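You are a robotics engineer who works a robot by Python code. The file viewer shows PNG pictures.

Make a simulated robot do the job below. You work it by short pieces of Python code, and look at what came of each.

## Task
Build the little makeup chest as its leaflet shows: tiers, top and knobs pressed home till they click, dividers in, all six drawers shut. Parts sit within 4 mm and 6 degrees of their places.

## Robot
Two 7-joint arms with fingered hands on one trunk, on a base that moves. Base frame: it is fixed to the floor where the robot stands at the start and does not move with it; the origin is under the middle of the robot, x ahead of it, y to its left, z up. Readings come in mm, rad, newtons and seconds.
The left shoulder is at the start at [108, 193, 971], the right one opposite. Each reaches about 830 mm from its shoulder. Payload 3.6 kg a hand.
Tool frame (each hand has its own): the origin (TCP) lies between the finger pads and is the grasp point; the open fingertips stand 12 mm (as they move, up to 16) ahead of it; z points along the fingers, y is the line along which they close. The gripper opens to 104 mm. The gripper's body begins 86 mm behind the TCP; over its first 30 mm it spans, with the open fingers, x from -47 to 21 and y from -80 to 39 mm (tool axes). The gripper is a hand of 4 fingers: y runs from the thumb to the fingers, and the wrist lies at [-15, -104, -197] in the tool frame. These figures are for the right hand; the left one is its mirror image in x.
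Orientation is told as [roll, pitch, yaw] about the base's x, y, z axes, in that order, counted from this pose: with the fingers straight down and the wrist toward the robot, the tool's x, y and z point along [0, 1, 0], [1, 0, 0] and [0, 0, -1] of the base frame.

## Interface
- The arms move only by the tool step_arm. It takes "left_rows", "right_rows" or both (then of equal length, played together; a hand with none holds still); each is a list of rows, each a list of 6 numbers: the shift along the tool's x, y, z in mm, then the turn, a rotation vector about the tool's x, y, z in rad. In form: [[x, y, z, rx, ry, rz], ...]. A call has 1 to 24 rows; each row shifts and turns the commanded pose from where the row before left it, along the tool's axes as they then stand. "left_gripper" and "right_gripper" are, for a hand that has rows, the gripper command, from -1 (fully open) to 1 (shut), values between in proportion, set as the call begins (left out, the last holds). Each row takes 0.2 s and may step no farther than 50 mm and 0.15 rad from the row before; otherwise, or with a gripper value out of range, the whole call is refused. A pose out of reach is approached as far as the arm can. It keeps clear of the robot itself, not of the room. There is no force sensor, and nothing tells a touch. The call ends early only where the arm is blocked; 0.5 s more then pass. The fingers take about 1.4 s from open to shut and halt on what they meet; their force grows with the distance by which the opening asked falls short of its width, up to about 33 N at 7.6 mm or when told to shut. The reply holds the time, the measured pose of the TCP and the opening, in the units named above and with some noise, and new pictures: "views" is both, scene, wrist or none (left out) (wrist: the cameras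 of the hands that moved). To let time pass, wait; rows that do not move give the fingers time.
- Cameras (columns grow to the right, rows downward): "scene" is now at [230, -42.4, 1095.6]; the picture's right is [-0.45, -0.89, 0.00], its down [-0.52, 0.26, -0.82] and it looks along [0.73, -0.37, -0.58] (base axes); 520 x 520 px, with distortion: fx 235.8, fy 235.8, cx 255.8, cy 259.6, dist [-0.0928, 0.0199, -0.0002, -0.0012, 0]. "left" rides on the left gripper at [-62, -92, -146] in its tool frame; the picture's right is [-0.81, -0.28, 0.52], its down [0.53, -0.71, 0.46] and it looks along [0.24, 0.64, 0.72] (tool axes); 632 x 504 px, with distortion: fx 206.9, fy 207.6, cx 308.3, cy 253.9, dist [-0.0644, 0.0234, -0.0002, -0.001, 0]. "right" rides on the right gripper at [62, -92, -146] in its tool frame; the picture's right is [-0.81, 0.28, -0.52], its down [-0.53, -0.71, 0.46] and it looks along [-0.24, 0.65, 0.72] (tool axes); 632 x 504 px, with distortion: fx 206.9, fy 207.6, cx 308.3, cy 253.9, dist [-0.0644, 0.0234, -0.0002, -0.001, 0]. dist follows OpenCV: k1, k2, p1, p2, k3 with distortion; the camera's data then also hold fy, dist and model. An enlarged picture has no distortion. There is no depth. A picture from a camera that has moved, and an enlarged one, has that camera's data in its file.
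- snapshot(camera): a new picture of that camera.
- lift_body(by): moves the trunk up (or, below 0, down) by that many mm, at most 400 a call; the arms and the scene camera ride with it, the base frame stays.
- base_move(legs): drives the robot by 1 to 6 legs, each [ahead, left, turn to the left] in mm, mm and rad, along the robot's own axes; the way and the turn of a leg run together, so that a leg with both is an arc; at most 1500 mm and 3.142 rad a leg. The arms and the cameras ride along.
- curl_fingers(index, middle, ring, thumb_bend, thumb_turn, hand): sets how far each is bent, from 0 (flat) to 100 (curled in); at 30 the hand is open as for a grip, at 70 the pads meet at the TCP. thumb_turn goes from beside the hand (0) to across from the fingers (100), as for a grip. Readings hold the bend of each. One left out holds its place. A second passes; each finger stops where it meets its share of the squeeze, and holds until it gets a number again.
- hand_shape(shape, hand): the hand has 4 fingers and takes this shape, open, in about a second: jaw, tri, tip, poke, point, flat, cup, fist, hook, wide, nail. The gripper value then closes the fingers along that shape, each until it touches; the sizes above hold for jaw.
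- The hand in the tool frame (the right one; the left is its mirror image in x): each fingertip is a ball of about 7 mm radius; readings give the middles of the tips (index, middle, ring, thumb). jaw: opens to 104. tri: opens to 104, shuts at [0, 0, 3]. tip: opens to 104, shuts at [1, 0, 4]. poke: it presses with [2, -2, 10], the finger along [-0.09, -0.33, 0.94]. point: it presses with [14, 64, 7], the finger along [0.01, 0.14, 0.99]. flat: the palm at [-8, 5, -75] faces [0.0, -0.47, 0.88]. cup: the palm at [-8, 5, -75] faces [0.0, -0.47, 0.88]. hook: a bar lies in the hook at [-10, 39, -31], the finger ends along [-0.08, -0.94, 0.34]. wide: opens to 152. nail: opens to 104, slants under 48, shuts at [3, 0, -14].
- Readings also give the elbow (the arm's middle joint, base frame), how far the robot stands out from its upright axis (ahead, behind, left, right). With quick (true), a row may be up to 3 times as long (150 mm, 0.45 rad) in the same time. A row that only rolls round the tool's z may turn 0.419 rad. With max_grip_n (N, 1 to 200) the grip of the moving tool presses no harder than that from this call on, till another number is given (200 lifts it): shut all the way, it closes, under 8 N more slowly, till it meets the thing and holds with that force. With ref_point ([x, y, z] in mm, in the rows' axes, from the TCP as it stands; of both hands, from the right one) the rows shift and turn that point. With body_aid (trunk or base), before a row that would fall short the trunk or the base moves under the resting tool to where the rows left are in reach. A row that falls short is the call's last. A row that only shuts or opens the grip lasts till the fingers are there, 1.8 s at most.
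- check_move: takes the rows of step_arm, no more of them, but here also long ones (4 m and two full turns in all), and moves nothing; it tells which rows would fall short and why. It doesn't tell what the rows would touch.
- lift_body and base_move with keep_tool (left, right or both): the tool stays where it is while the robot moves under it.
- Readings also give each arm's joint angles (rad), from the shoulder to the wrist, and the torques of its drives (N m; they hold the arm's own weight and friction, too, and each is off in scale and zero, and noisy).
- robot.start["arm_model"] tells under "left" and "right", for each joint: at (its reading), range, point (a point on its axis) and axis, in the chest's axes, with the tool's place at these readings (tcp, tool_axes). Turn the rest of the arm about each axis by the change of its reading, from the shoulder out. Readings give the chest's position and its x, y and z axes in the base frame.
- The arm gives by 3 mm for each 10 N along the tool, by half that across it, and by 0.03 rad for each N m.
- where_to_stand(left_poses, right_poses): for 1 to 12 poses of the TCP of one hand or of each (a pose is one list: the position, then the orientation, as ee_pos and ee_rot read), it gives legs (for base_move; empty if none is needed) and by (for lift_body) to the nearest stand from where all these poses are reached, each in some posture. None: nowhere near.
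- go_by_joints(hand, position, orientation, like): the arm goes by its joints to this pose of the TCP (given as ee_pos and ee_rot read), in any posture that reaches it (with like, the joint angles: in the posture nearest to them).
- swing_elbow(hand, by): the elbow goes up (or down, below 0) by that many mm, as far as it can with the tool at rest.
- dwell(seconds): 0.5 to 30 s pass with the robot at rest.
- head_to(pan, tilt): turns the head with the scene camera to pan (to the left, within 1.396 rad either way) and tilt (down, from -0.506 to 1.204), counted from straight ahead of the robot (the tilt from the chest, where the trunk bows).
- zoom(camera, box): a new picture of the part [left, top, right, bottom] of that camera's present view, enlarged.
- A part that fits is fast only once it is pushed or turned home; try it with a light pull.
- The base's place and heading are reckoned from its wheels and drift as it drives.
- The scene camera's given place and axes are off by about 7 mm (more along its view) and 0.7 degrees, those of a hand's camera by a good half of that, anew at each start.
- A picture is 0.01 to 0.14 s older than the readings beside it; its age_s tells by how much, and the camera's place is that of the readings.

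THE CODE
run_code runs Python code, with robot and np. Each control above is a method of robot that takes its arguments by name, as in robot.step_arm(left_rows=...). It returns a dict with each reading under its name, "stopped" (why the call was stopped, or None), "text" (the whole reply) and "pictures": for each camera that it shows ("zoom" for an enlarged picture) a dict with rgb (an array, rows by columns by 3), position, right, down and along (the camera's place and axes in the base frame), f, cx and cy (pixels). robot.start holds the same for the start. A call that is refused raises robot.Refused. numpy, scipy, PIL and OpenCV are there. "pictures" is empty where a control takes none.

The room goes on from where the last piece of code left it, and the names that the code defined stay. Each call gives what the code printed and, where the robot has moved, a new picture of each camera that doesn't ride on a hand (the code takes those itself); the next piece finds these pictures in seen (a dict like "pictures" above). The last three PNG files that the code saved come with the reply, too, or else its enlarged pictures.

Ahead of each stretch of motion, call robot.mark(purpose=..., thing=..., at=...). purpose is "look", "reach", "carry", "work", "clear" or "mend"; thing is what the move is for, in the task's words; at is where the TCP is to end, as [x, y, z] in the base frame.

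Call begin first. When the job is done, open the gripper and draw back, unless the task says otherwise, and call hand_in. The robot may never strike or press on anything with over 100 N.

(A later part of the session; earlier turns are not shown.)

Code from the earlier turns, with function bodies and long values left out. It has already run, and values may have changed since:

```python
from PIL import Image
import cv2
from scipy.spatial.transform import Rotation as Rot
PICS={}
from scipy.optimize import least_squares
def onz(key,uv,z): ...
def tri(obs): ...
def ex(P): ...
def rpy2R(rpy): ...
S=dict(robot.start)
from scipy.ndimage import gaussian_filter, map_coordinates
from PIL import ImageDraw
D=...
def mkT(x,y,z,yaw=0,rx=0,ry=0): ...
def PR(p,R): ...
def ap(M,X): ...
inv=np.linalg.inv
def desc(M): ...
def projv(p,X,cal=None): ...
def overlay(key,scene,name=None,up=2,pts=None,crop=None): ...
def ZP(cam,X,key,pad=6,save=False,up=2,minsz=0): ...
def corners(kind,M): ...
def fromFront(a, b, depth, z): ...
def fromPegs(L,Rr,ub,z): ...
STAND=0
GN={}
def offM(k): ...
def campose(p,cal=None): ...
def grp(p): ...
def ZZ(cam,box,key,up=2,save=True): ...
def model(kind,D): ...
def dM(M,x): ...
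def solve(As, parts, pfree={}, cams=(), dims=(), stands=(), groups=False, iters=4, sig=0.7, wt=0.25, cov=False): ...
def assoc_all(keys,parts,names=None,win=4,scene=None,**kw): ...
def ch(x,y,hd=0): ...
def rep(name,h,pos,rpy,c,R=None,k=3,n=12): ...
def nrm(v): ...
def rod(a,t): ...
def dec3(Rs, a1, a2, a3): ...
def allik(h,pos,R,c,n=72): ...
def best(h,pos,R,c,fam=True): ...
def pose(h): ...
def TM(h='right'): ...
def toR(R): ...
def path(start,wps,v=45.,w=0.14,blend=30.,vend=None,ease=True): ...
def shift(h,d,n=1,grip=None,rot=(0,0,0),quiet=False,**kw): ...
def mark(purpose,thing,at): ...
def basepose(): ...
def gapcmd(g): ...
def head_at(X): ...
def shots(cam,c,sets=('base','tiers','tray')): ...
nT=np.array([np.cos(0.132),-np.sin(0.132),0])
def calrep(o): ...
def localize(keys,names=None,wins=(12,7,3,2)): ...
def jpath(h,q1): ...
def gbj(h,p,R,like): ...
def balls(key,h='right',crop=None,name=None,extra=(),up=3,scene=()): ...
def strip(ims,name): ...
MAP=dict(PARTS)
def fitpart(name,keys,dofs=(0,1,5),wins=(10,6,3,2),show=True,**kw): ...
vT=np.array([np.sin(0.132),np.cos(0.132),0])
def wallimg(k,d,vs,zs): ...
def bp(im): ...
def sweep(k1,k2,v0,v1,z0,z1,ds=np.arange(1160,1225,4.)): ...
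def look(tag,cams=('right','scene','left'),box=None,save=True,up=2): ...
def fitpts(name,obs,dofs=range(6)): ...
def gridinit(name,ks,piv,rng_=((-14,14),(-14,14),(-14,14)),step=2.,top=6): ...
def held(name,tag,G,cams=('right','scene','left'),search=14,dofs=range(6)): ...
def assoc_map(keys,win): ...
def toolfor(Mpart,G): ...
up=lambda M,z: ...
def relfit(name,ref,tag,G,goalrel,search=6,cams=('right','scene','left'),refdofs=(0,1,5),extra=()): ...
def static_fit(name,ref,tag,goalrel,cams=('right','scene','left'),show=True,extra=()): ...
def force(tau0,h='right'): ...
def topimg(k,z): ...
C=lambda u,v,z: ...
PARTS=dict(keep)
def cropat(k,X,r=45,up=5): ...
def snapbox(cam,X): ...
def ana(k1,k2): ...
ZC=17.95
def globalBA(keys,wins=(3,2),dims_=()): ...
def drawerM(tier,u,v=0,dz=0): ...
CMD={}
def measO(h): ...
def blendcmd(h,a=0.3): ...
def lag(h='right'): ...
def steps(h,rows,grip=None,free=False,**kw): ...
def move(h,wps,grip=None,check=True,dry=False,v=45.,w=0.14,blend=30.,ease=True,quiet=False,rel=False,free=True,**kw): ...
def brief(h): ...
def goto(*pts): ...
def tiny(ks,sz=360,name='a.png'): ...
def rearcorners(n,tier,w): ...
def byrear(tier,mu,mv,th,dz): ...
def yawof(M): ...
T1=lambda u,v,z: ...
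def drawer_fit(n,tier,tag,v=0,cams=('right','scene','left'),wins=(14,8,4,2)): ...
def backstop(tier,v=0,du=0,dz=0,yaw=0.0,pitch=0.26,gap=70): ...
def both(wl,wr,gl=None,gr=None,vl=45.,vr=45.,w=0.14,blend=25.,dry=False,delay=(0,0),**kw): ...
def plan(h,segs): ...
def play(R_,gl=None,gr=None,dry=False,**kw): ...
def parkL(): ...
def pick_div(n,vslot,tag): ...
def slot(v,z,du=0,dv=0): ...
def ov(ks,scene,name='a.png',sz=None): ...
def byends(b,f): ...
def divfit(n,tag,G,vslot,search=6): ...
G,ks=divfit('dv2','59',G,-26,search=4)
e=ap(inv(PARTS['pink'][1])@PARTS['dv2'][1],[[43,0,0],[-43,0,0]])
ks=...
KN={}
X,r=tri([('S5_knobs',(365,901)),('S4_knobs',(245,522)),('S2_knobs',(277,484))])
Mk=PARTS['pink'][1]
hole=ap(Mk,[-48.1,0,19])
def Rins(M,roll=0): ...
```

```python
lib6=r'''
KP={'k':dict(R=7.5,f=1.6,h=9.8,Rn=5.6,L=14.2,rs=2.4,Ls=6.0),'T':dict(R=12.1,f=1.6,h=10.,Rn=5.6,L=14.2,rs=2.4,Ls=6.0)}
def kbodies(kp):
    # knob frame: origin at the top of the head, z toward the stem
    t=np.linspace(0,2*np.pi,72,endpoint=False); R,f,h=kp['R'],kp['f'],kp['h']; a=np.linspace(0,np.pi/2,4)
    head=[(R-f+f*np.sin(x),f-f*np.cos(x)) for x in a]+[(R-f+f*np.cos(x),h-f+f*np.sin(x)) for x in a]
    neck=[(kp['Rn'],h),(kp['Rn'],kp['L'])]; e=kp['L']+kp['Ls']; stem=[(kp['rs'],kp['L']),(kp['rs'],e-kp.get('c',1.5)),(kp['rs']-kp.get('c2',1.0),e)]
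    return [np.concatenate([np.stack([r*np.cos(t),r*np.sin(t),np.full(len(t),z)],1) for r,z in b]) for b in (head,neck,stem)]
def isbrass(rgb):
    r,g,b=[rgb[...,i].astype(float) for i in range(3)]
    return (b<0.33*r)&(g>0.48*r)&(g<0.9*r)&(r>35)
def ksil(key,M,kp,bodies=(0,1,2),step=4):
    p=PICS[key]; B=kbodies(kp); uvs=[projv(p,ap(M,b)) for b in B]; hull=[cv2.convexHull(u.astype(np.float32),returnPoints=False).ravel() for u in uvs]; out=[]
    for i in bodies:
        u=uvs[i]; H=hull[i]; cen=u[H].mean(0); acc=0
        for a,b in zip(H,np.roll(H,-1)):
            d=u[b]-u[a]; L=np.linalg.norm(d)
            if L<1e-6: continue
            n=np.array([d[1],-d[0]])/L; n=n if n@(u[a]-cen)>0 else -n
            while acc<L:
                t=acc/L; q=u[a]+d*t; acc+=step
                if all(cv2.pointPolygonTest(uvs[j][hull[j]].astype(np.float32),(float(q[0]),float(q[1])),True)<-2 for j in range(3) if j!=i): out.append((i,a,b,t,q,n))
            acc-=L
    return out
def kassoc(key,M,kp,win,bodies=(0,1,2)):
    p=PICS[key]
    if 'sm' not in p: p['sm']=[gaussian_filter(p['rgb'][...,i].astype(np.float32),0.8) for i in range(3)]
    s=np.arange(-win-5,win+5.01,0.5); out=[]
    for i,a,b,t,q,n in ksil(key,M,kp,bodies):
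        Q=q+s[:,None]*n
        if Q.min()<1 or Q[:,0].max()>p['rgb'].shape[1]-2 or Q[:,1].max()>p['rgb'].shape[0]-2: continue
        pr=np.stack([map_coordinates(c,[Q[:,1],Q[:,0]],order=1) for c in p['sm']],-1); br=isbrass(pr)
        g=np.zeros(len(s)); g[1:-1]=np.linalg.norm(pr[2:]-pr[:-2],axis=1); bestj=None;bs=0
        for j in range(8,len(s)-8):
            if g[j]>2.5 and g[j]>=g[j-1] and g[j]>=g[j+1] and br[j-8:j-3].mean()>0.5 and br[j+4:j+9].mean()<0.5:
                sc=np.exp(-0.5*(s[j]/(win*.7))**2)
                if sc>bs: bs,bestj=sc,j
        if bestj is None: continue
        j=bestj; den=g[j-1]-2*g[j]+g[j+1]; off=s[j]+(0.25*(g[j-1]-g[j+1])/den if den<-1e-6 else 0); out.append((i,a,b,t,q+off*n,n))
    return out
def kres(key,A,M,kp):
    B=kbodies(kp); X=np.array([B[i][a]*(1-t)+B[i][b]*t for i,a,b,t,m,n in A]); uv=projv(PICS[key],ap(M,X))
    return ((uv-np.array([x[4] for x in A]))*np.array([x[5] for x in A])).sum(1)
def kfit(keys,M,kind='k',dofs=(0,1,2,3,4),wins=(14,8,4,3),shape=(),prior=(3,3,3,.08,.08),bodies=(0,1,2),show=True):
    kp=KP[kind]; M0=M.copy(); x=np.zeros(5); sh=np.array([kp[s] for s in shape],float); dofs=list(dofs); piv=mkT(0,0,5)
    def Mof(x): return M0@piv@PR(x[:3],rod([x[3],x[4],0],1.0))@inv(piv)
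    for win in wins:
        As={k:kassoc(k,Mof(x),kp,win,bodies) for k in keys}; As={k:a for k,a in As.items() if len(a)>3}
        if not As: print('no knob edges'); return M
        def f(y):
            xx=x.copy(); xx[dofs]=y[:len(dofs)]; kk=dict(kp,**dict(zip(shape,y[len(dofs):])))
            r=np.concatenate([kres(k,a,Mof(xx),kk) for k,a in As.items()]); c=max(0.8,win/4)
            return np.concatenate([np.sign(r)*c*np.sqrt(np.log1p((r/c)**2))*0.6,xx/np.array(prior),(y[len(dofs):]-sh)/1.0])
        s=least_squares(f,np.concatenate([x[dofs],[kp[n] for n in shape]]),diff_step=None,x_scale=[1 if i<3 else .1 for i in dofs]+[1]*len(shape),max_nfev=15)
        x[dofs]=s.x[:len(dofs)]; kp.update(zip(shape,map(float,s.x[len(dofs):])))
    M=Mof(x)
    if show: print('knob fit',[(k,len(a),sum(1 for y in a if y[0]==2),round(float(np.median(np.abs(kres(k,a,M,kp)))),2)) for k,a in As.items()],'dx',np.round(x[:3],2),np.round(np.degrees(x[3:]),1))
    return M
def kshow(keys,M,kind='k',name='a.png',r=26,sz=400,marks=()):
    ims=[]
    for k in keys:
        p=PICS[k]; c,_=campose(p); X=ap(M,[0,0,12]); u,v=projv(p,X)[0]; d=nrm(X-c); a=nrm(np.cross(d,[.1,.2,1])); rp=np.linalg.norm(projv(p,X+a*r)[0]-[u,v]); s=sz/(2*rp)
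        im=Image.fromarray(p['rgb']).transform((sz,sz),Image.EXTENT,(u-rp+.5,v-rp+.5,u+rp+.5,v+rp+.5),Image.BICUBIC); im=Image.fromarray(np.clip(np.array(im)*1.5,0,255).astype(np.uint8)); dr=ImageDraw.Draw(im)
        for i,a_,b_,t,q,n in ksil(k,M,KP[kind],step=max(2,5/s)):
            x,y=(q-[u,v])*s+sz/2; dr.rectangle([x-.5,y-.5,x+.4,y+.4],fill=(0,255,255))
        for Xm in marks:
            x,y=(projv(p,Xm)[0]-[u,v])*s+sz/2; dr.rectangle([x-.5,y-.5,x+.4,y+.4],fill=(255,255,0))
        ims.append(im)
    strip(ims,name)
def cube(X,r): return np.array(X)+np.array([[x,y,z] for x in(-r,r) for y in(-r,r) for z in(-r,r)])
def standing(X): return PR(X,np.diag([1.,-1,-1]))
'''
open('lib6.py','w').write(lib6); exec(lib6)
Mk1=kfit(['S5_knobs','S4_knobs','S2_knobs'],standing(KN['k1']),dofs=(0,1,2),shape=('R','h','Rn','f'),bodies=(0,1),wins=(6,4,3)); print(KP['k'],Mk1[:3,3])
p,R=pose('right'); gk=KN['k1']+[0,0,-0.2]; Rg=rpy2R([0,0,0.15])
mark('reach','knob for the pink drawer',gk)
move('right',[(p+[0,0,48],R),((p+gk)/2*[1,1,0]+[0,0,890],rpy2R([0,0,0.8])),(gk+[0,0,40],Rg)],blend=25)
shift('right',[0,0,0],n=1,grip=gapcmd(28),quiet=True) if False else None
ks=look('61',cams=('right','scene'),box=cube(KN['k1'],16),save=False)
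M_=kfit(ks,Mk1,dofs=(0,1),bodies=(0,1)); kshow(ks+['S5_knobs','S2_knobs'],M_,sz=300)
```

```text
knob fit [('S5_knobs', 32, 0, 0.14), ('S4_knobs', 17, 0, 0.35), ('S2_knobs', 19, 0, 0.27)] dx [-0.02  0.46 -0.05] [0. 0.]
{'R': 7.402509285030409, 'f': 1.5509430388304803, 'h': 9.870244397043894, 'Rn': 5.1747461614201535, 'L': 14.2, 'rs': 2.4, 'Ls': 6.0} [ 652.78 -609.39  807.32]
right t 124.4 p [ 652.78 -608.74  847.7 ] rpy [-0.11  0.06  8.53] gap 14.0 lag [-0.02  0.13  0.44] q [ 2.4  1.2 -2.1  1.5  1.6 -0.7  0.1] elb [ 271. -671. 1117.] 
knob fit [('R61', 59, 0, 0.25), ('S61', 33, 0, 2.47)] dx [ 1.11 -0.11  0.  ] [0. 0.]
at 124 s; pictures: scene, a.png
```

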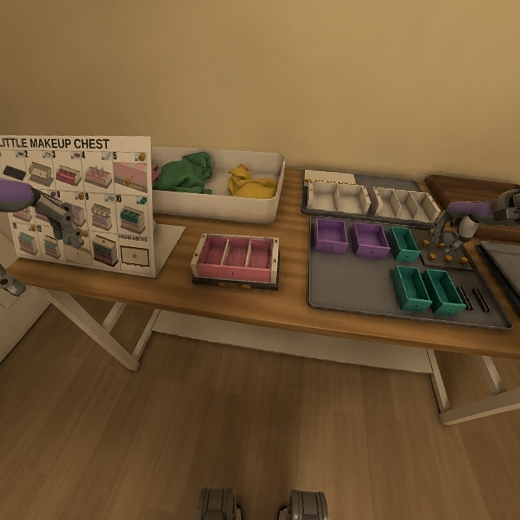

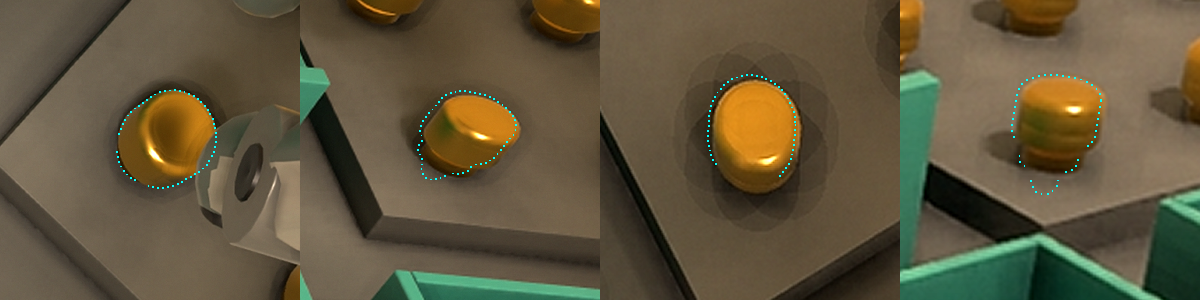

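```python
def pick_knob(X,Rg,N=14,gap=26,dz=-0.2):
    g=np.array(X)+Rg[:,1]*1.0+[0,0,dz]
    move('right',[(g,Rg)],v=16,rel=True,grip=gapcmd(gap))
    shift('right',[0,0,0],n=1,grip=1,max_grip_n=N,quiet=True); print(S['right_fingertips'],S['right_finger_gap'])
    return inv(TM())@standing(X)
GK=pick_knob((Mk1[:3,3]+M_[:3,3])/2,Rg)
p,R=pose('right'); mark('carry','knob for the pink drawer',hole-Mk[:3,0]*14)
move('right',[(p+[0,0,12],R),(p+[-4,4,55],R)],v=18,blend=6)
ks=look('62',box=cube(ap(TM()@GK,[0,0,10]),18),save=False)
M_=kfit(ks,TM()@GK); GK=inv(TM())@M_; print(desc(GK),S['right_fingertips']); kshow(ks,M_,sz=450)
```

```text
right t 125.7 p [ 652.97 -609.34  807.3 ] rpy [-0.23 -0.06  8.64] gap 24.6 lag [-0.98 -0.06  0.44] q [ 2.3  1.2 -2.1  1.4  1.6 -0.6  0.1] elb [ 281. -671. 1101.] 
[[8.4, 11.0, 3.5], [-9.4, 11.0, 3.9], [-24.5, -6.4, -60.1], [1.0, -9.7, 3.2]] 7.3
right t 128.6 p [ 649.5  -605.72  862.9 ] rpy [-0.23 -0.06  8.64] gap 7.4 lag [ 0.51 -0.27  0.49] q [ 2.4  1.2 -2.1  1.5  1.6 -0.7  0.1] elb [ 264. -672. 1115.] 
knob fit [('R62', 29, 0, 0.91), ('S62', 20, 1, 0.69), ('L62', 11, 7, 1.2)] dx [ 1.39  1.34 -0.2 ] [ 1.3 -0.8]
p=[-1.74  1.79 -0.31] rpy(deg)=[ 1.56 -0.81 98.63] [[7.4, 10.4, 3.4], [-9.4, 11.0, 3.9], [-24.7, -5.1, -65.5], [0.3, -10.5, 2.7]]
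at 129 s; pictures: scene, a.png
```

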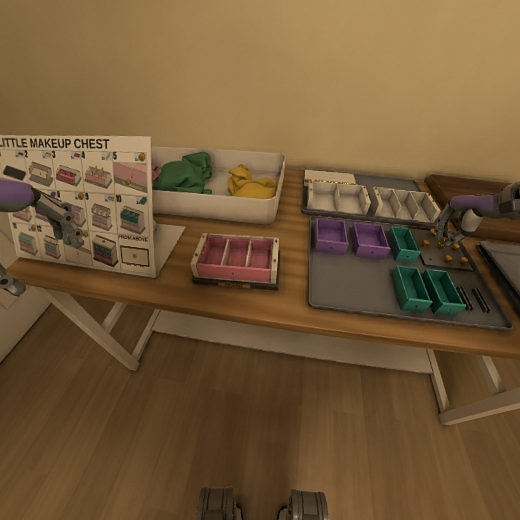

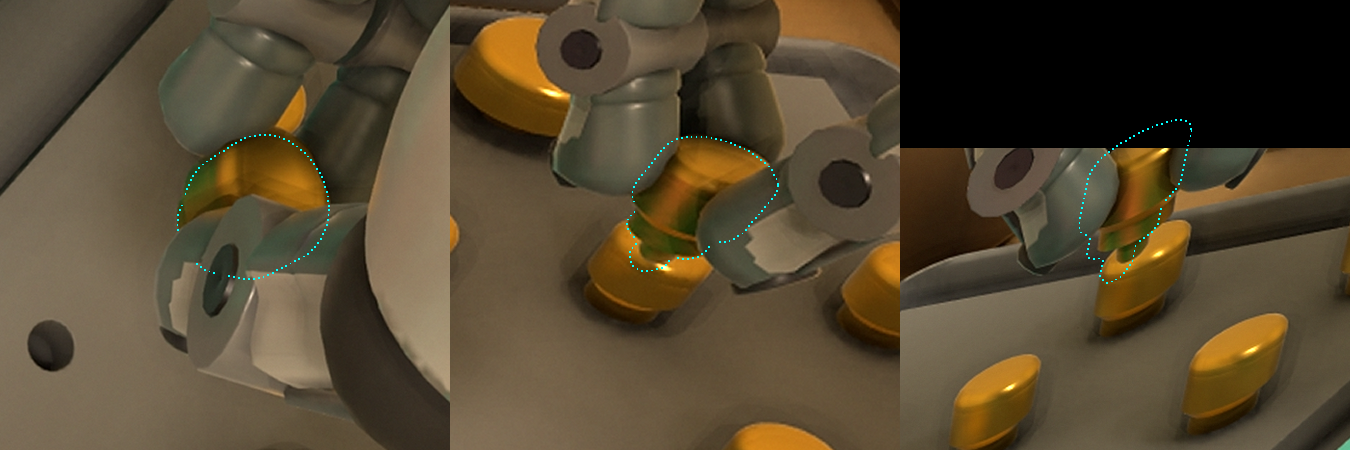

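```python
def obstacles():
    Tt=PR(np.zeros(3),np.array([nT,vT,[0,0,1]]).T); O=[('table',Tt,(500,-1020,740),(1172,560,782.5)),('wall',Tt,(1183,-2000,0),(1300,2000,3000))]
    for n,(k,M) in PARTS.items():
        c=model(k,D)[0].reshape(-1,3); O.append((n,M,c.min(0),c.max(0)+[0,0,7 if k[0]=='t' else 0]))
    O.append(('bin',Tt,(800,-135,780),(1130,300,862)))
    a=np.array([562,52,790.]); b=np.array([720,34,1050.]); e=nrm(b-a); s=nrm(vT-e*(vT@e)); O.append(('leaflet',PR(a,np.array([e,s,np.cross(e,s)]).T),(0,0,-4),(np.linalg.norm(b-a),420,4)))
    return O
def handpts(h):
    s=1 if h=='right' else -1
    P=[(62*s,-92,-146,26),(40*s,-100,-170,16),(-15*s,-104,-197,45),(-15*s,-137,-241,55),(-12*s,-50,-140,38),(-12*s,0,-95,36),(0,-45,-85,22),(0,-35,-45,13),(-30*s,20,-55,17),(-8*s,35,-40,10),(9*s,30,-40,10)]
    return np.array(P,float)
def clearance(h,rows,skip=()):
    M=offM(STAND)@CMD[h]; P=handpts(h); O=[o for o in obstacles() if o[0] not in skip]; worst={}
    for i,x in enumerate(rows):
        M=M@PR(x[:3],Rot.from_rotvec(x[3:]).as_matrix()); X=ap(M,P[:,:3])
        for n,Mo,lo,hi in O:
            Y=ap(inv(Mo),X); d=np.linalg.norm(np.maximum(np.maximum(np.array(lo)-Y,Y-np.array(hi)),0),axis=1)-P[:,3]; j=d.argmin()
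            if d[j]<worst.get(n,(40,))[0]: worst[n]=(int(d[j]),i,int(j))
    print(h,'clearance (mm,row,pt)',worst)
def holeM(n): return PARTS[n][1]@mkT(-48.1,0,19)
KL=lambda: KP['k']['L']+KP['k']['Ls']
def toolforknob(n,gap,GK,dv=0,dz=0,R=None):
    H=holeM(n); R=Rins(H) if R is None else R; tip=ap(GK,[0,0,KL()]); return ap(H,[-gap,dv,dz])-R@tip,R
a,Ra=toolforknob('pink',14,GK); p,R=pose('right'); uK=Mk[:3,0]
Rm=R@rod(Rot.from_matrix(R.T@Ra).as_rotvec(),0.55)
RR=plan('right',[([([570,-400,900],Rm),(a-uK*14+[0,-10,40],Ra),(a,Ra)],dict(blend=30))])
pb,Rb=backstop('t1',du=7)
RL=plan('left',[([([490,-50,1000],rpy2R([0,0.1,-0.2])),(pb+[0,0,80],Rb),(pb,Rb)],dict(blend=30)),([(backstop('t1',du=-0.5)[0],Rb)],dict(v=5))])
clearance('right',RR); clearance('left',RL); play({'left':RL,'right':RR},dry=True)
```

```text
right clearance (mm,row,pt) {'table': (20, 16, 10)}
left clearance (mm,row,pt) {'t1': (15, 13, 10), 'pink': (24, 14, 10), 'dv2': (31, 13, 10), 'dv1': (38, 14, 9)}
17 rows every row is in reach
at 129 s; pictures: scene
```

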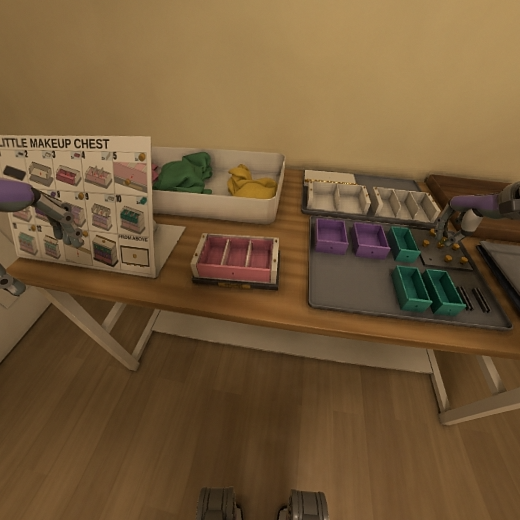

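```python
play({'left':RL,'right':RR})
ks0=drawer_fit('pink','t1','63',wins=(8,4,2))
def knoblook(n,tag,GK,fit=True,cams=('right','scene','left'),sz=450,**kw):
    M=TM()@GK; H=holeM(n); ks=look(tag,cams,box=np.vstack([cube(ap(M,[0,0,10]),17),cube(H[:3,3],8)]),save=False)
    if fit: M=kfit(ks,M,**kw)
    GK=inv(TM())@M; t=np.linspace(0,2*np.pi,24); mk=ap(H,np.stack([0*t,2.9*np.cos(t),2.9*np.sin(t)],1))
    tip=ap(inv(H)@M,[0,0,KL()]); ax=(inv(H)@M)[:3,2]; print('tip in hole frame',tip,'axis yaw,pitch',np.degrees([ax[1],ax[2]]),'| GK p',GK[:3,3],'axis',GK[:3,2])
    kshow(ks,M,sz=sz,marks=mk); return GK,ks
GK,ks=knoblook('pink','64',GK)
```

```text
left t 132.5 p [ 633.56 -140.61  843.7 ] rpy [ 0.23 14.9  -3.85] gap 72.4 lag [ 1.1   0.89 -0.37] q [ 2.   0.5 -1.4  1.6  1.1 -1.4  1. ] elb [ 406.  115. 1046.] 
right t 132.5 p [ 531.64 -127.08  821.8 ] rpy [-89.78  -0.11  86.11] gap 7.3 lag [-1.2   0.67 -0.1 ] q [ 1.8  0.3 -2.2  2.  -0.7 -1.5  0.5] elb [ 416. -447.  984.] 
pink rel p=[-1.21  0.76 -0.06] rpy(deg)=[ 0.    0.   -0.06] med 0.23 inl 0.92 n 1457 | t1 p=[ 616.91 -133.34  799.95] rpy(deg)=[ 0.    0.   -3.95]
knob fit [('R64', 47, 0, 1.49), ('S64', 29, 0, 1.03), ('L64', 35, 5, 0.75)] dx [-0.91  1.25  1.24] [-2.4 -2.4]
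tip in hole frame [-15.05  -0.67   1.87] axis yaw,pitch [-3.14  0.11] | GK p [-2.62  0.92  0.96] axis [-0.01 -0.06  1.  ]
at 132 s; pictures: scene, a.png
```

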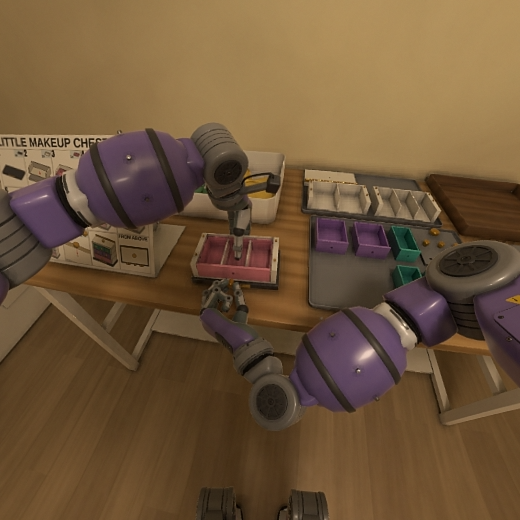

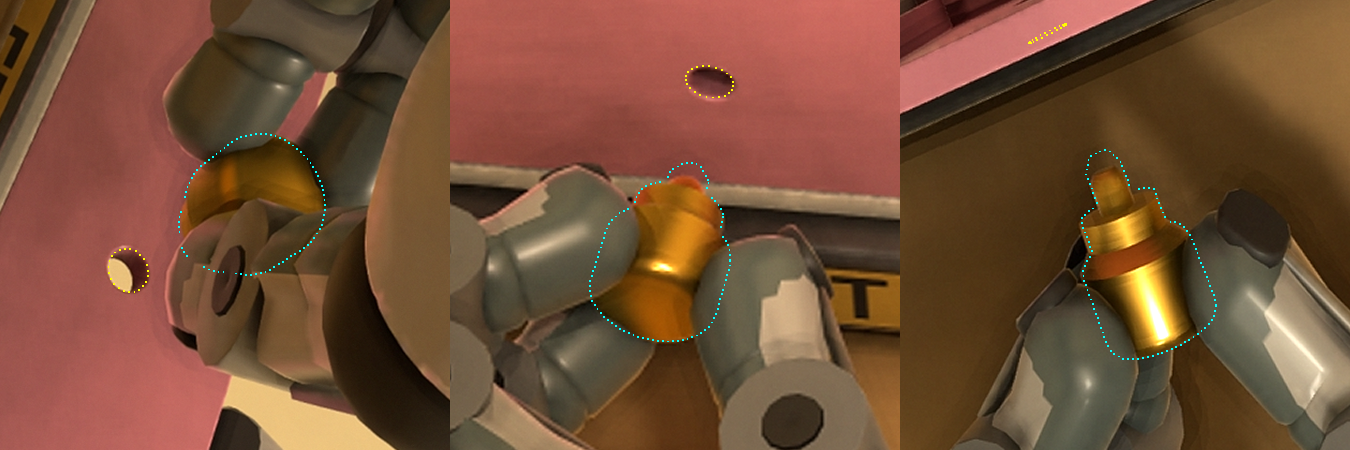

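```python
def bigcrop(k,X,r,sz,key,gain=1.5):
    p=PICS[k]; c,_=campose(p); u,v=projv(p,X)[0]; d=nrm(X-c); a=nrm(np.cross(d,[.1,.2,1])); rp=np.linalg.norm(projv(p,X+a*r)[0]-[u,v]); s=sz/(2*rp)
    im=Image.fromarray(p['rgb']).transform((sz,sz),Image.EXTENT,(u-rp+.5,v-rp+.5,u+rp+.5,v+rp+.5),Image.BICUBIC); im=Image.fromarray(np.clip(np.array(im)*gain,0,255).astype(np.uint8))
    q={kk:vv for kk,vv in p.items() if kk not in('sm','rgb')}; q.update(rgb=np.array(im),up=1,f=p['f']*s,cx=(p['cx']-u+rp)*s-.5,cy=(p['cy']-v+rp)*s-.5); PICS[key]=q; return im
X=ap(TM()@GK,[0,0,11])
strip([bigcrop('L64',X,15,700,'c1',2.0),bigcrop('S64',X,15,700,'c2')],'a.png')
```

```text
at 132 s; pictures: a.png
```

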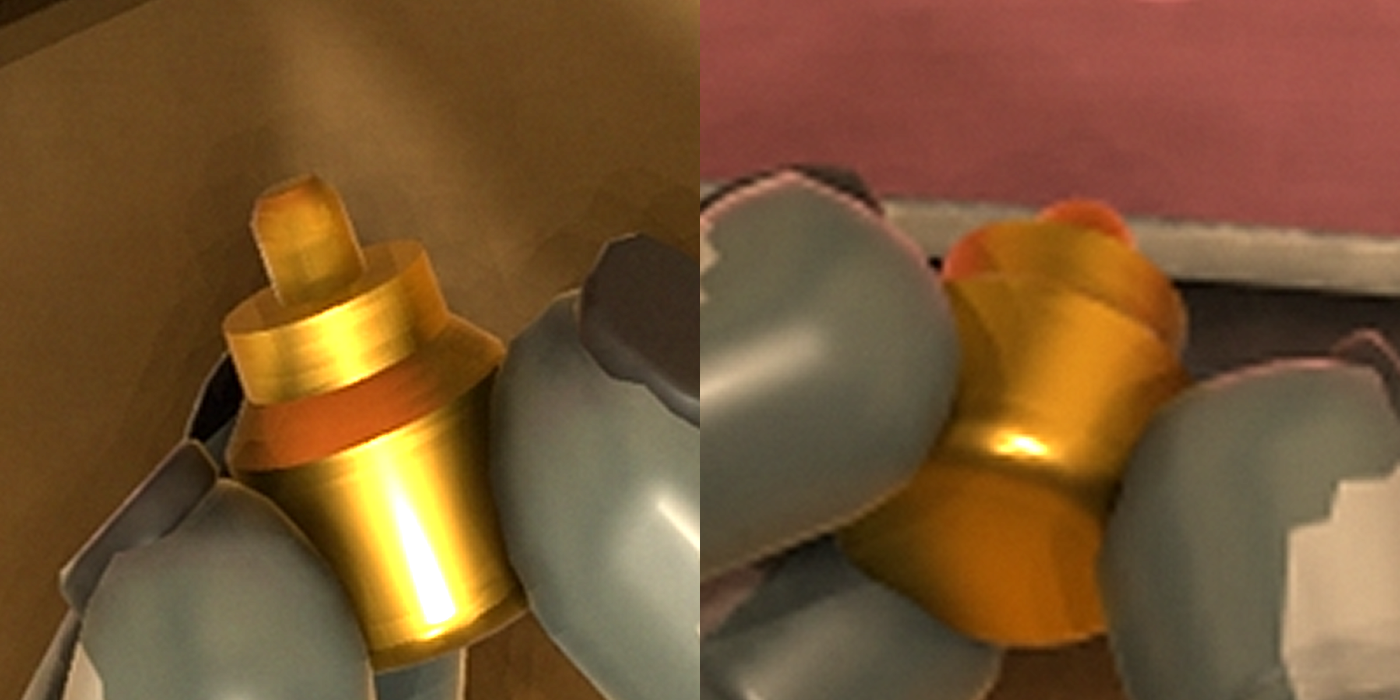

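```python
KP['k']=dict(R=7.4,f=1.5,h=9.2,hc=10.8,Rn=4.8,L=14.2,rs=2.0,Ls=4.8,c=0.9,c2=0.7); KP['T']=dict(KP['k'],R=12.1)
def kbodies(kp):
    t=np.linspace(0,2*np.pi,72,endpoint=False); R,f,h=kp['R'],kp['f'],kp['h']; a=np.linspace(0,np.pi/2,4)
    head=[(R-f+f*np.sin(x),f-f*np.cos(x)) for x in a]+[(R,h),(kp['Rn'],kp['hc'])]
    neck=[(kp['Rn'],kp['hc']),(kp['Rn'],kp['L'])]; e=kp['L']+kp['Ls']; stem=[(kp['rs'],kp['L']),(kp['rs'],e-kp['c']),(kp['rs']-kp['c2'],e)]
    return [np.concatenate([np.stack([r*np.cos(t),r*np.sin(t),np.full(len(t),z)],1) for r,z in b]) for b in (head,neck,stem)]
def kassoc(key,M,kp,win,bodies=(0,1,2)):
    p=PICS[key]
    if 'sm' not in p: p['sm']=[gaussian_filter(p['rgb'][...,i].astype(np.float32),0.8) for i in range(3)]
    s=np.arange(-win-6,win+6.01,0.5); out=[]
    for i,a,b,t,q,n in ksil(key,M,kp,bodies,step=2.5):
        Q=q+s[:,None]*n
        if Q.min()<1 or Q[:,0].max()>p['rgb'].shape[1]-2 or Q[:,1].max()>p['rgb'].shape[0]-2: continue
        pr=np.stack([map_coordinates(c,[Q[:,1],Q[:,0]],order=1) for c in p['sm']],-1); r_,g_,b_=pr.T; br=(b_<0.36*r_)&(r_>25); fing=(g_>0.8*r_)&(b_>0.5*r_)
        ch_=pr/(pr.sum(1,keepdims=True)+10); g=np.zeros(len(s)); g[1:-1]=np.linalg.norm(ch_[2:]-ch_[:-2],axis=1)*250+np.linalg.norm(pr[2:]-pr[:-2],axis=1)*0.3; bestj=None;bs=0
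        for j in range(10,len(s)-11):
            if g[j]>2.5 and g[j]>=g[j-1] and g[j]>=g[j+1] and br[j-9:j-4].mean()>0.5 and fing[j+3:j+11].mean()<0.3 and (b_/r_)[j+4:j+9].mean()>(b_/r_)[j-9:j-4].mean()+0.03:
                sc=np.sqrt(g[j])*np.exp(-0.5*(s[j]/(win*.7))**2)
                if sc>bs: bs,bestj=sc,j
        if bestj is None: continue
        j=bestj; den=g[j-1]-2*g[j]+g[j+1]; off=s[j]+(0.25*(g[j-1]-g[j+1])/den if den<-1e-6 else 0); out.append((i,a,b,t,q+off*n,n))
    return out
M_=kfit(ks,TM()@GK@mkT(0,0,-1),wins=(12,8,4,3)); 
M_=kfit(ks,M_,wins=(4,3),shape=('rs','Ls','Rn','h','hc')); print(KP['k'])
GK=inv(TM())@M_
GK,ks=knoblook('pink','65',GK,wins=(4,3))
```

```text
knob fit [('R64', 64, 0, 0.62), ('S64', 47, 13, 1.09), ('L64', 78, 23, 1.05)] dx [0.1  0.39 0.88] [5.5 0.3]
knob fit [('R64', 70, 0, 0.67), ('S64', 44, 9, 0.7), ('L64', 76, 25, 0.44)] dx [ 0.08 -0.1   0.05] [-2.8 -0.7]
{'R': 7.4, 'f': 1.5, 'h': 8.748662418327626, 'hc': 10.882365570897782, 'Rn': 5.101486182410054, 'L': 14.2, 'rs': 2.122156418256087, 'Ls': 4.0425503515998065, 'c': 0.9, 'c2': 0.7}
knob fit [('R65', 66, 0, 0.59), ('S65', 48, 10, 0.67), ('L65', 76, 24, 0.34)] dx [-0.09 -0.05 -0.07] [-0.8  0.3]
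tip in hole frame [-17.16  -0.47   1.69] axis yaw,pitch [-2.97 -1.74] | GK p [-3.04  0.97  0.81] axis [ 0.03 -0.05  1.  ]
at 132 s; pictures: a.png
```

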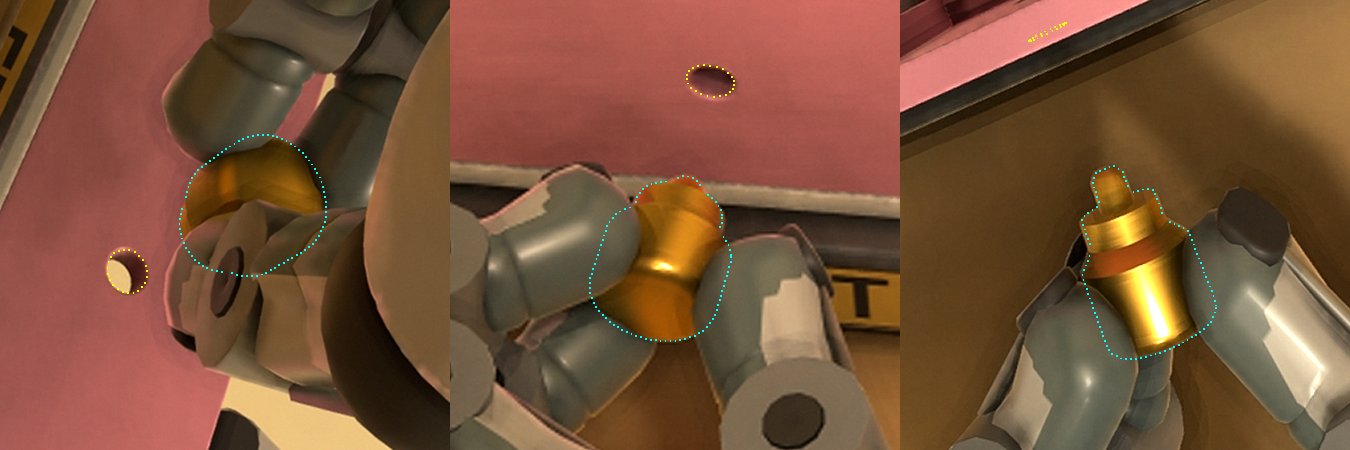

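```python
def aim(n,gap,GK,dv=0,dz=0,k=0.7):
    H=holeM(n); p,R=pose('right'); ax=R@GK[:3,2]; c=np.cross(ax,H[:3,0]); R2=rod(c,k)@R
    return toolforknob(n,gap,GK,dv,dz,R2)
move('right',[aim('pink',3.5,GK)],v=6,w=0.03,rel=True)
ks0=drawer_fit('pink','t1','66',wins=(6,3,2))
GK,ks=knoblook('pink','67',GK,wins=(8,4,3),sz=400)
```

```text
right t 133.7 p [ 546.84 -127.58  821.5 ] rpy [-91.27  -0.17  88.05] gap 6.7 lag [0.22 0.95 1.16] q [ 1.8  0.3 -2.2  2.  -0.8 -1.4  0.5] elb [ 414. -464.  977.] 
pink rel p=[-1.07  0.78 -0.24] rpy(deg)=[ 0.    0.   -0.07] med 0.21 inl 0.93 n 1390 | t1 p=[ 616.8  -133.33  799.95] rpy(deg)=[ 0.    0.   -3.94]
knob fit [('R67', 74, 0, 0.89), ('S67', 58, 10, 0.6), ('L67', 79, 29, 0.48)] dx [-1.04 -0.92 -0.8 ] [-1.  -1.1]
tip in hole frame [-2.9  -0.44  1.18] axis yaw,pitch [-2.29  0.55] | GK p [-1.92  0.23 -0.06] axis [ 0.01 -0.08  1.  ]
at 134 s; pictures: scene, a.png
```

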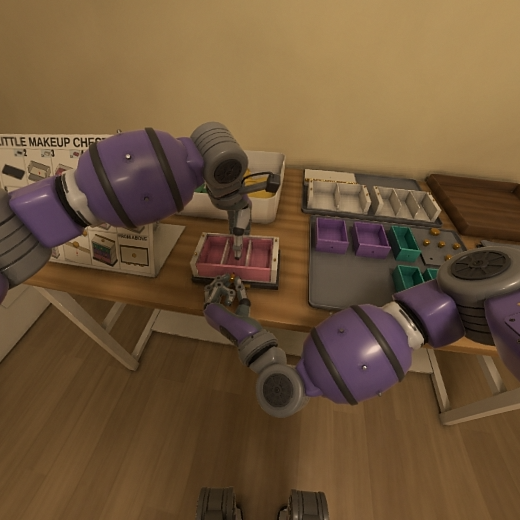

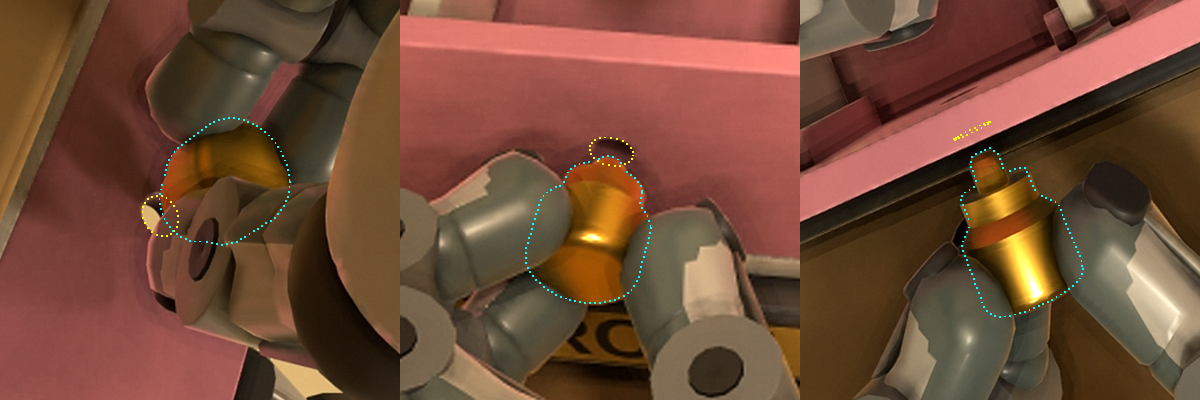

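```python
mark('work','knob for the pink drawer',aim('pink',-4,GK)[0])
tau0=np.array(S['right_joint torques'])
move('right',[aim('pink',1.5,GK,k=0.5),aim('pink',-3,GK,k=0.5)],v=2.5,w=0.03,rel=True,blend=0.2,free=False)
ks0=drawer_fit('pink','t1','68',wins=(6,3,2))
GK,ks=knoblook('pink','69',GK,wins=(8,4,3),sz=400,bodies=(0,1)); print(force(tau0))
```

```text
right t 135.2 p [ 553.83 -128.62  818.9 ] rpy [-90.87  -0.23  89.37] gap 6.6 lag [ 1.34  0.24 -0.33] q [ 1.8  0.3 -2.2  2.  -0.8 -1.3  0.5] elb [ 410. -465.  977.] 
pink rel p=[-1.19  0.76 -0.01] rpy(deg)=[ 0.    0.   -0.07] med 0.22 inl 0.92 n 1249 | t1 p=[ 616.68 -133.46  799.95] rpy(deg)=[ 0.    0.   -3.91]
knob fit [('R69', 19, 0, 1.19), ('S69', 47, 0, 0.62), ('L69', 21, 0, 0.84)] dx [-0.05  0.02 -0.17] [3.8 0.6]
tip in hole frame [ 4.19 -0.17 -2.61] axis yaw,pitch [ 0.14 -3.55] | GK p [-2.26  0.09 -0.23] axis [ 0.08 -0.06  1.  ]
[-0.32 -0.45 -0.07]
at 135 s; pictures: scene, a.png
```

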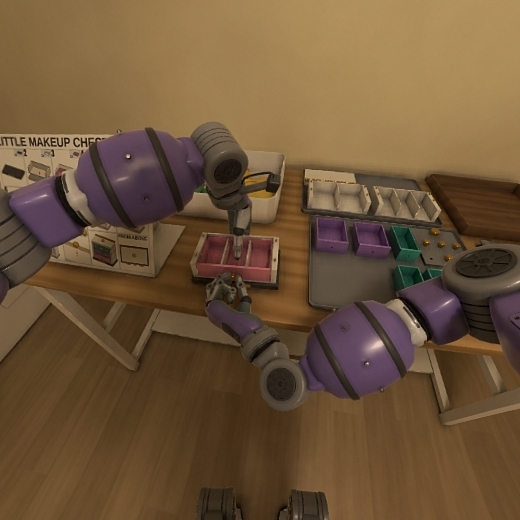

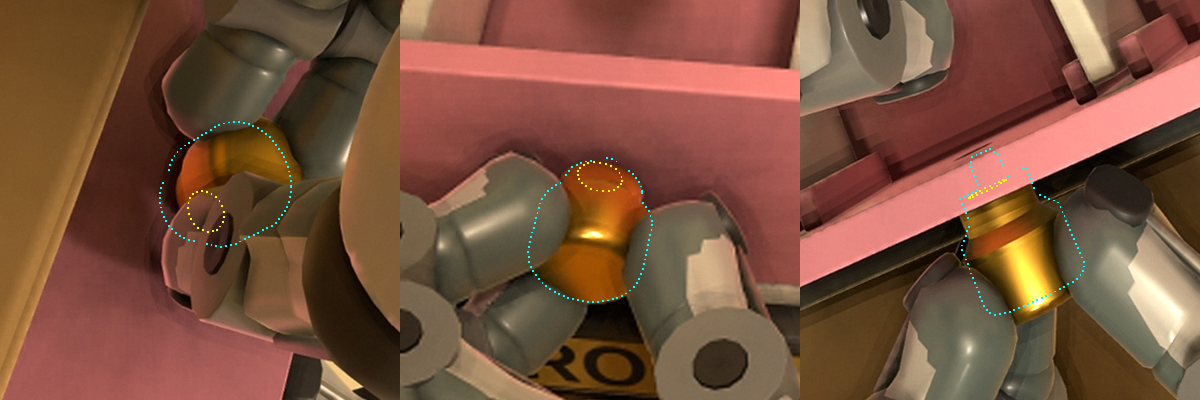

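```python
def seated(n,depth=0): return holeM(n)@PR([-KP['k']['L']+depth,0,0],np.array([[0,0,-1],[0,1,0],[1,0,0.]]).T)
def depthlook(n,tag,cams=('right','scene','left'),d0=-1.0,sz=400):
    ks=look(tag,cams,box=cube(ap(seated(n),[0,0,8]),18),save=False)
    M=kfit([k for k in ks if k[0]!='R'] or ks,seated(n,d0),wins=(10,6,3),bodies=(0,1),prior=(.6,.6,3,.04,.04)); rel=inv(seated(n))@M
    print('knob vs seated: along %.2f'%ap(rel,[0,0,5])[2],'side',ap(rel,[0,0,5])[:2],'axis',np.degrees(rel[:2,2]))
    kshow(ks,seated(n),sz=sz); return M,ks
uK=PARTS['pink'][1][:3,0]
shift('right',uK*5+[0,0,0.5],n=3)
print(force(tau0))
ks0=drawer_fit('pink','t1','70',wins=(6,3,2))
M_,ks=depthlook('pink','71')
```

```text
right t 136.0 p [ 554.92 -129.53  819.2 ] rpy [-90.76  -0.23  89.49] gap 6.6 lag [-2.55 -0.32 -0.54] q [ 1.8  0.3 -2.2  2.  -0.8 -1.3  0.5] elb [ 413. -470.  982.] 
[6.84 0.22 1.01]
pink rel p=[-1.16  1.09 -0.11] rpy(deg)=[ 0.    0.   -0.08] med 0.21 inl 0.94 n 1311 | t1 p=[ 617.19 -133.67  799.95] rpy(deg)=[ 0.    0.   -3.95]
knob fit [('S71', 44, 0, 0.41), ('L71', 26, 0, 1.7)] dx [-0.79 -0.72 -0.  ] [-1.4 -0.7]
knob vs seated: along 4.00 side [-0.79 -0.72] axis [-0.72  1.38]
at 136 s; pictures: scene, a.png
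```

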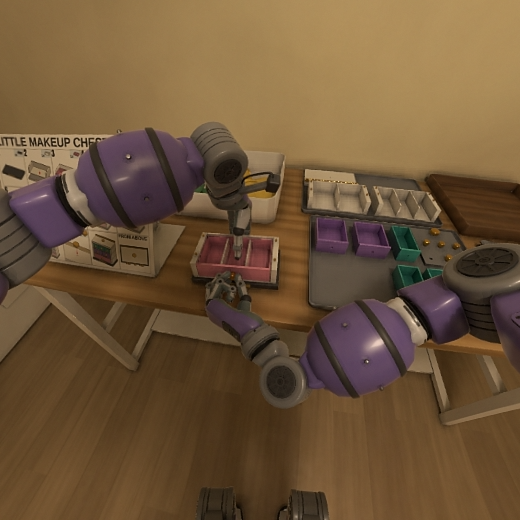

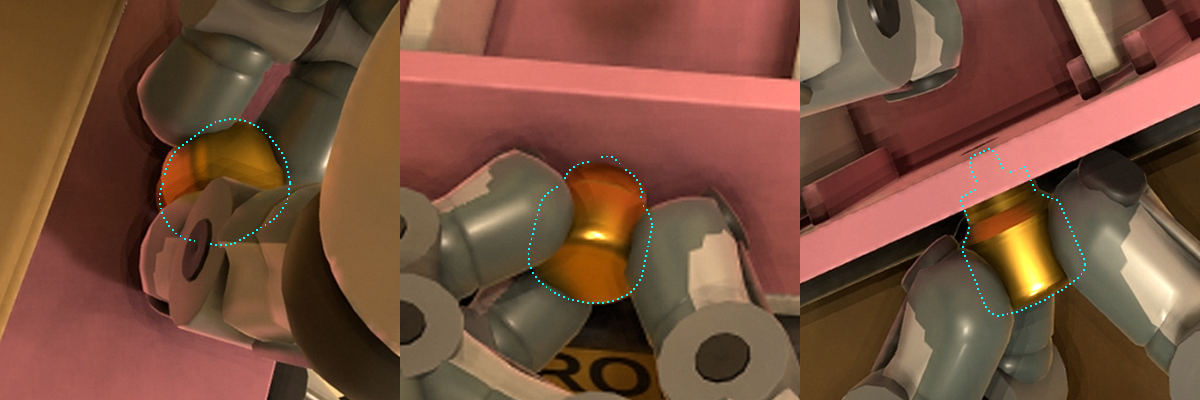

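```python
shift('right',uK*3,n=2); print(force(tau0),S['right_fingertips'])
ksA=look('72',cams=('left',),box=cube(ap(seated('pink'),[0,0,8]),18),save=False)
shift('right',-uK*11,n=4); print(force(tau0))
PARTS['pink']=('d1',dM(PARTS['pink'][1],list(-uK*3)+[0,0,0]))
ks0=drawer_fit('pink','t1','73',wins=(14,8,4,2))
ks=look('74',cams=('scene','left'),box=cube(ap(seated('pink'),[0,0,8]),18),save=False); kshow(ks,seated('pink'))
```

```text
right t 136.6 p [ 555.43 -129.23  819.2 ] rpy [-90.76  -0.34  89.49] gap 7.0 lag [-5.04  0.19 -0.55] q [ 1.8  0.3 -2.2  2.  -0.8 -1.3  0.5] elb [ 412. -470.  979.] 
[10.61  1.15 -0.77] [[9.2, 7.9, 3.2], [-7.3, 9.7, 3.1], [-26.0, -3.9, -64.8], [0.0, -10.8, 3.0]]
right t 137.9 p [ 550.43 -128.3   820.6 ] rpy [-90.87  -0.23  89.26] gap 6.8 lag [0.93 0.33 0.89] q [ 1.8  0.3 -2.2  2.  -0.8 -1.3  0.5] elb [ 410. -467.  975.] 
[-1.36 -0.63  0.26]
pink rel p=[-4.63  1.09 -0.1 ] rpy(deg)=[ 0.    0.   -0.05] med 0.20 inl 0.95 n 1339 | t1 p=[ 616.98 -133.88  799.95] rpy(deg)=[ 0.    0.   -3.92]
at 138 s; pictures: scene, a.png
```

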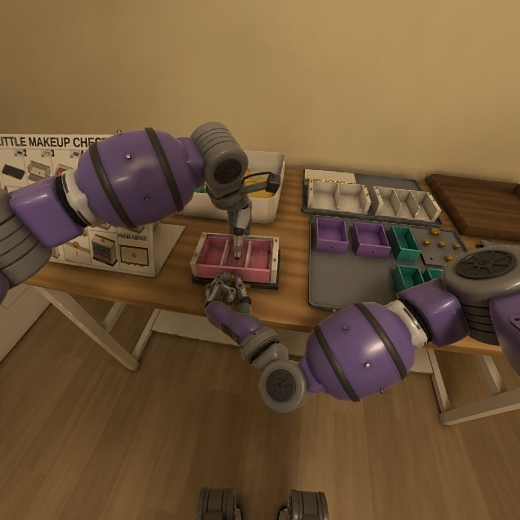

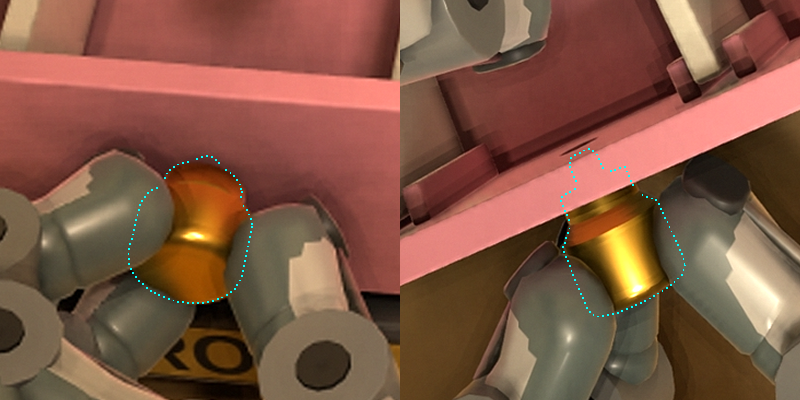

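```python
shift('right',uK*6.5,n=3,quiet=True)
mark('clear','knob for the pink drawer',pose('right')[0]-uK*30)
shift('right',-uK*1.5,n=1,grip=gapcmd(24),max_grip_n=200,quiet=True)
p,R=pose('right'); Mc=offM(STAND)@CMD['left']; pl,Rl=Mc[:3,3],Mc[:3,:3]
A2=(295,-385,0); b=basepose()
M2=PARTS['t2'][1]; g2=ap(M2,[5.5,0,32]); R2=rpy2R([0,0,yawof(M2)+np.pi/2]); print(best('right',g2,R2,ch(*A2)))
carry=g2-[A2[0]-b[0],A2[1]-b[1],0]+[-15,0,85]
Rm=R@rod(Rot.from_matrix(R.T@R2).as_rotvec(),0.6)
RR=plan('right',[([(p-uK*28,R),(p-uK*20+[0,-60,75],Rm),(carry,R2)],dict(blend=22))])
RL=plan('left',[([(pl+uK*8+[0,0,8],Rl),(pl+uK*8+[0,0,90],Rl),([490,-50,1000],rpy2R([0,0.1,-0.2])),parkL()],dict(blend=25))])
clearance('right',RR); print(carry)
mark('reach','two-bay tier',g2)
play({'left':RL,'right':RR})
PARTS['pink']=('d1',drawerM('t1',-1.3,0.9)); ks=drawer_fit('pink','t1','75',cams=('scene','left'),wins=(6,3,2))
ks=look('76',cams=('scene','left'),box=cube(ap(seated('pink'),[0,0,8]),18),save=False); kshow(ks,seated('pink'),sz=350)
```

```text
(np.float64(0.8462283001552224), array([ 2.03,  0.44, -1.59,  1.14,  2.  , -1.  , -0.91]), array([ 670.6 , -685.52, 1051.28]))
right clearance (mm,row,pt) {'table': (19, 0, 10)}
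[ 644.7  -237.48  902.98]
left t 143.6 p [ 431.73   83.63 1000.1 ] rpy [ -0.06  -0.17 -16.74] gap 72.4 lag [-0.32  1.38  0.07] q [ 2.1  1.7 -1.   2.4  1.6 -1.3  0.5] elb [ 115.  305. 1108.] 
right t 143.6 p [ 646.66 -237.39  903.7 ] rpy [-0.06  0.   82.61] gap 26.1 lag [1.37 0.06 0.5 ] q [ 2.3  0.5 -1.8  1.3  2.2 -1.  -0.9] elb [ 412. -513. 1128.] 
pink rel p=[-3.38  0.6   2.54] rpy(deg)=[ 0.    0.   -0.01] med 0.25 inl 0.93 n 1630 | t1 p=[ 616.35 -133.17  799.95] rpy(deg)=[ 0.    0.   -3.99]
at 144 s; pictures: scene, a.png
```

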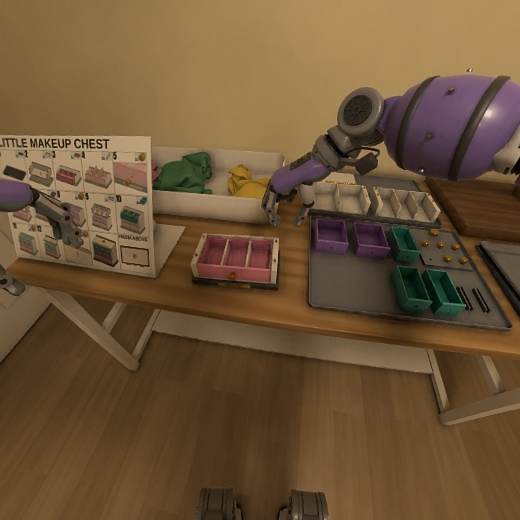

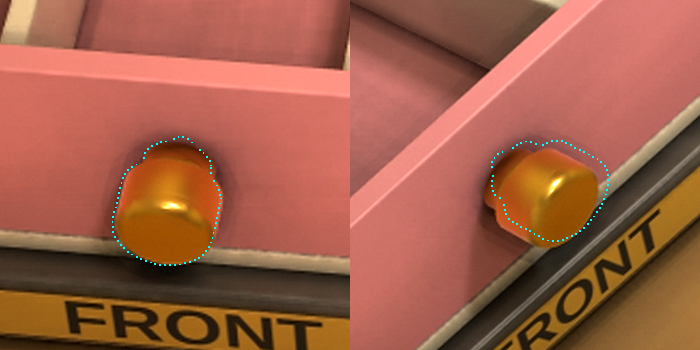

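```python
def drawer_fit(n,tier,tag,v=0,cams=('right','scene','left'),wins=(14,8,4,2),others=()):
    Cn=np.vstack([corners(*PARTS[n]),corners(*PARTS[tier])]); ks=look(tag,cams,box=np.vstack([Cn+[0,0,8],Cn-[0,0,8]]),save=False)
    for win in wins:
        As=assoc_all(ks,PARTS,names=[n,tier]+list(others),win=win)
        o=solve(As,PARTS,{**{m:[0,1,5] for m in others},n:[0,1,5],tier:[0,1,5]},groups=win<7,iters=2,sig=max(.7,win/3))
    print(n,'rel',desc(inv(drawerM(tier,0,v))@PARTS[n][1]),'med %.2f inl %.2f n %d'%(o['med'],o['inl'],o['n']),'|',tier,desc(PARTS[tier][1])); return ks
for g_ in list(GN):
    if g_[1]==S['t']: del GN[g_]
PARTS['pink']=('d1',drawerM('t1',-1.3,0.9)); ks=drawer_fit('pink','t1','75',cams=('scene','left'),wins=(6,3,2))
ks=look('76',cams=('scene','left'),box=cube(ap(seated('pink'),[0,0,8]),18),save=False); kshow(ks,seated('pink'),sz=300)
PARTS['plate']=('plate',PARTS['t1'][1]@inv(mkT(0.35,0.05,ZC)))
goto(A2)
def reloc(tag,names,cams=('scene','left','right'),wins=(14,8,4,2)):
    ks=[]
    for c in cams:
        for i,grp_ in enumerate(names):
            k='%s%s_%d'%(c[0].upper(),tag,i)
            if ZP(c,np.vstack([corners(*PARTS[n]) for n in grp_]),k) is not None: ks.append(k)
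    localize(ks,names=sum(names,[]),wins=wins); return ks
kk=reloc('77',[['t2','t3','top'],['p1','p2','g3']])
fitpart('t2',kk,wins=(6,3,2)); print(desc(MAP['t2'][1]))
overlay('R77_0',[PARTS[n] for n in('t2','t3','top')],up=1)
```

```text
pink rel p=[-1.17  1.11  0.  ] rpy(deg)=[ 0.    0.   -0.05] med 0.20 inl 0.96 n 1638 | t1 p=[ 615.91 -133.08  799.95] rpy(deg)=[ 0.  0. -4.]
legs [[248.27, -182.71, 0.0]] base [ 295.44 -386.82    0.01] [290.2, -381.9, 0.018] None
stand 3 [ 9.74 -3.02] -0.5943654462782575 9246 0.36 0.92 base [ 297.66 -388.52    0.  ]
t2 p=[ 900.85 -416.75  785.98] rpy(deg)=[ 0.    0.   -7.49] 2253 0.36 0.93 [('S77_0', 486, 0.23), ('S77_1', 266, 0.3), ('L77_0', 496, 0.5), ('L77_1', 150, 0.38), ('R77_0', 441, 0.39), ('R77_1', 414, 0.34)]
p=[ 900.89 -416.86  785.98] rpy(deg)=[ 0.    0.   -7.54]
at 146 s; pictures: scene, a.png, R77_0.png
```

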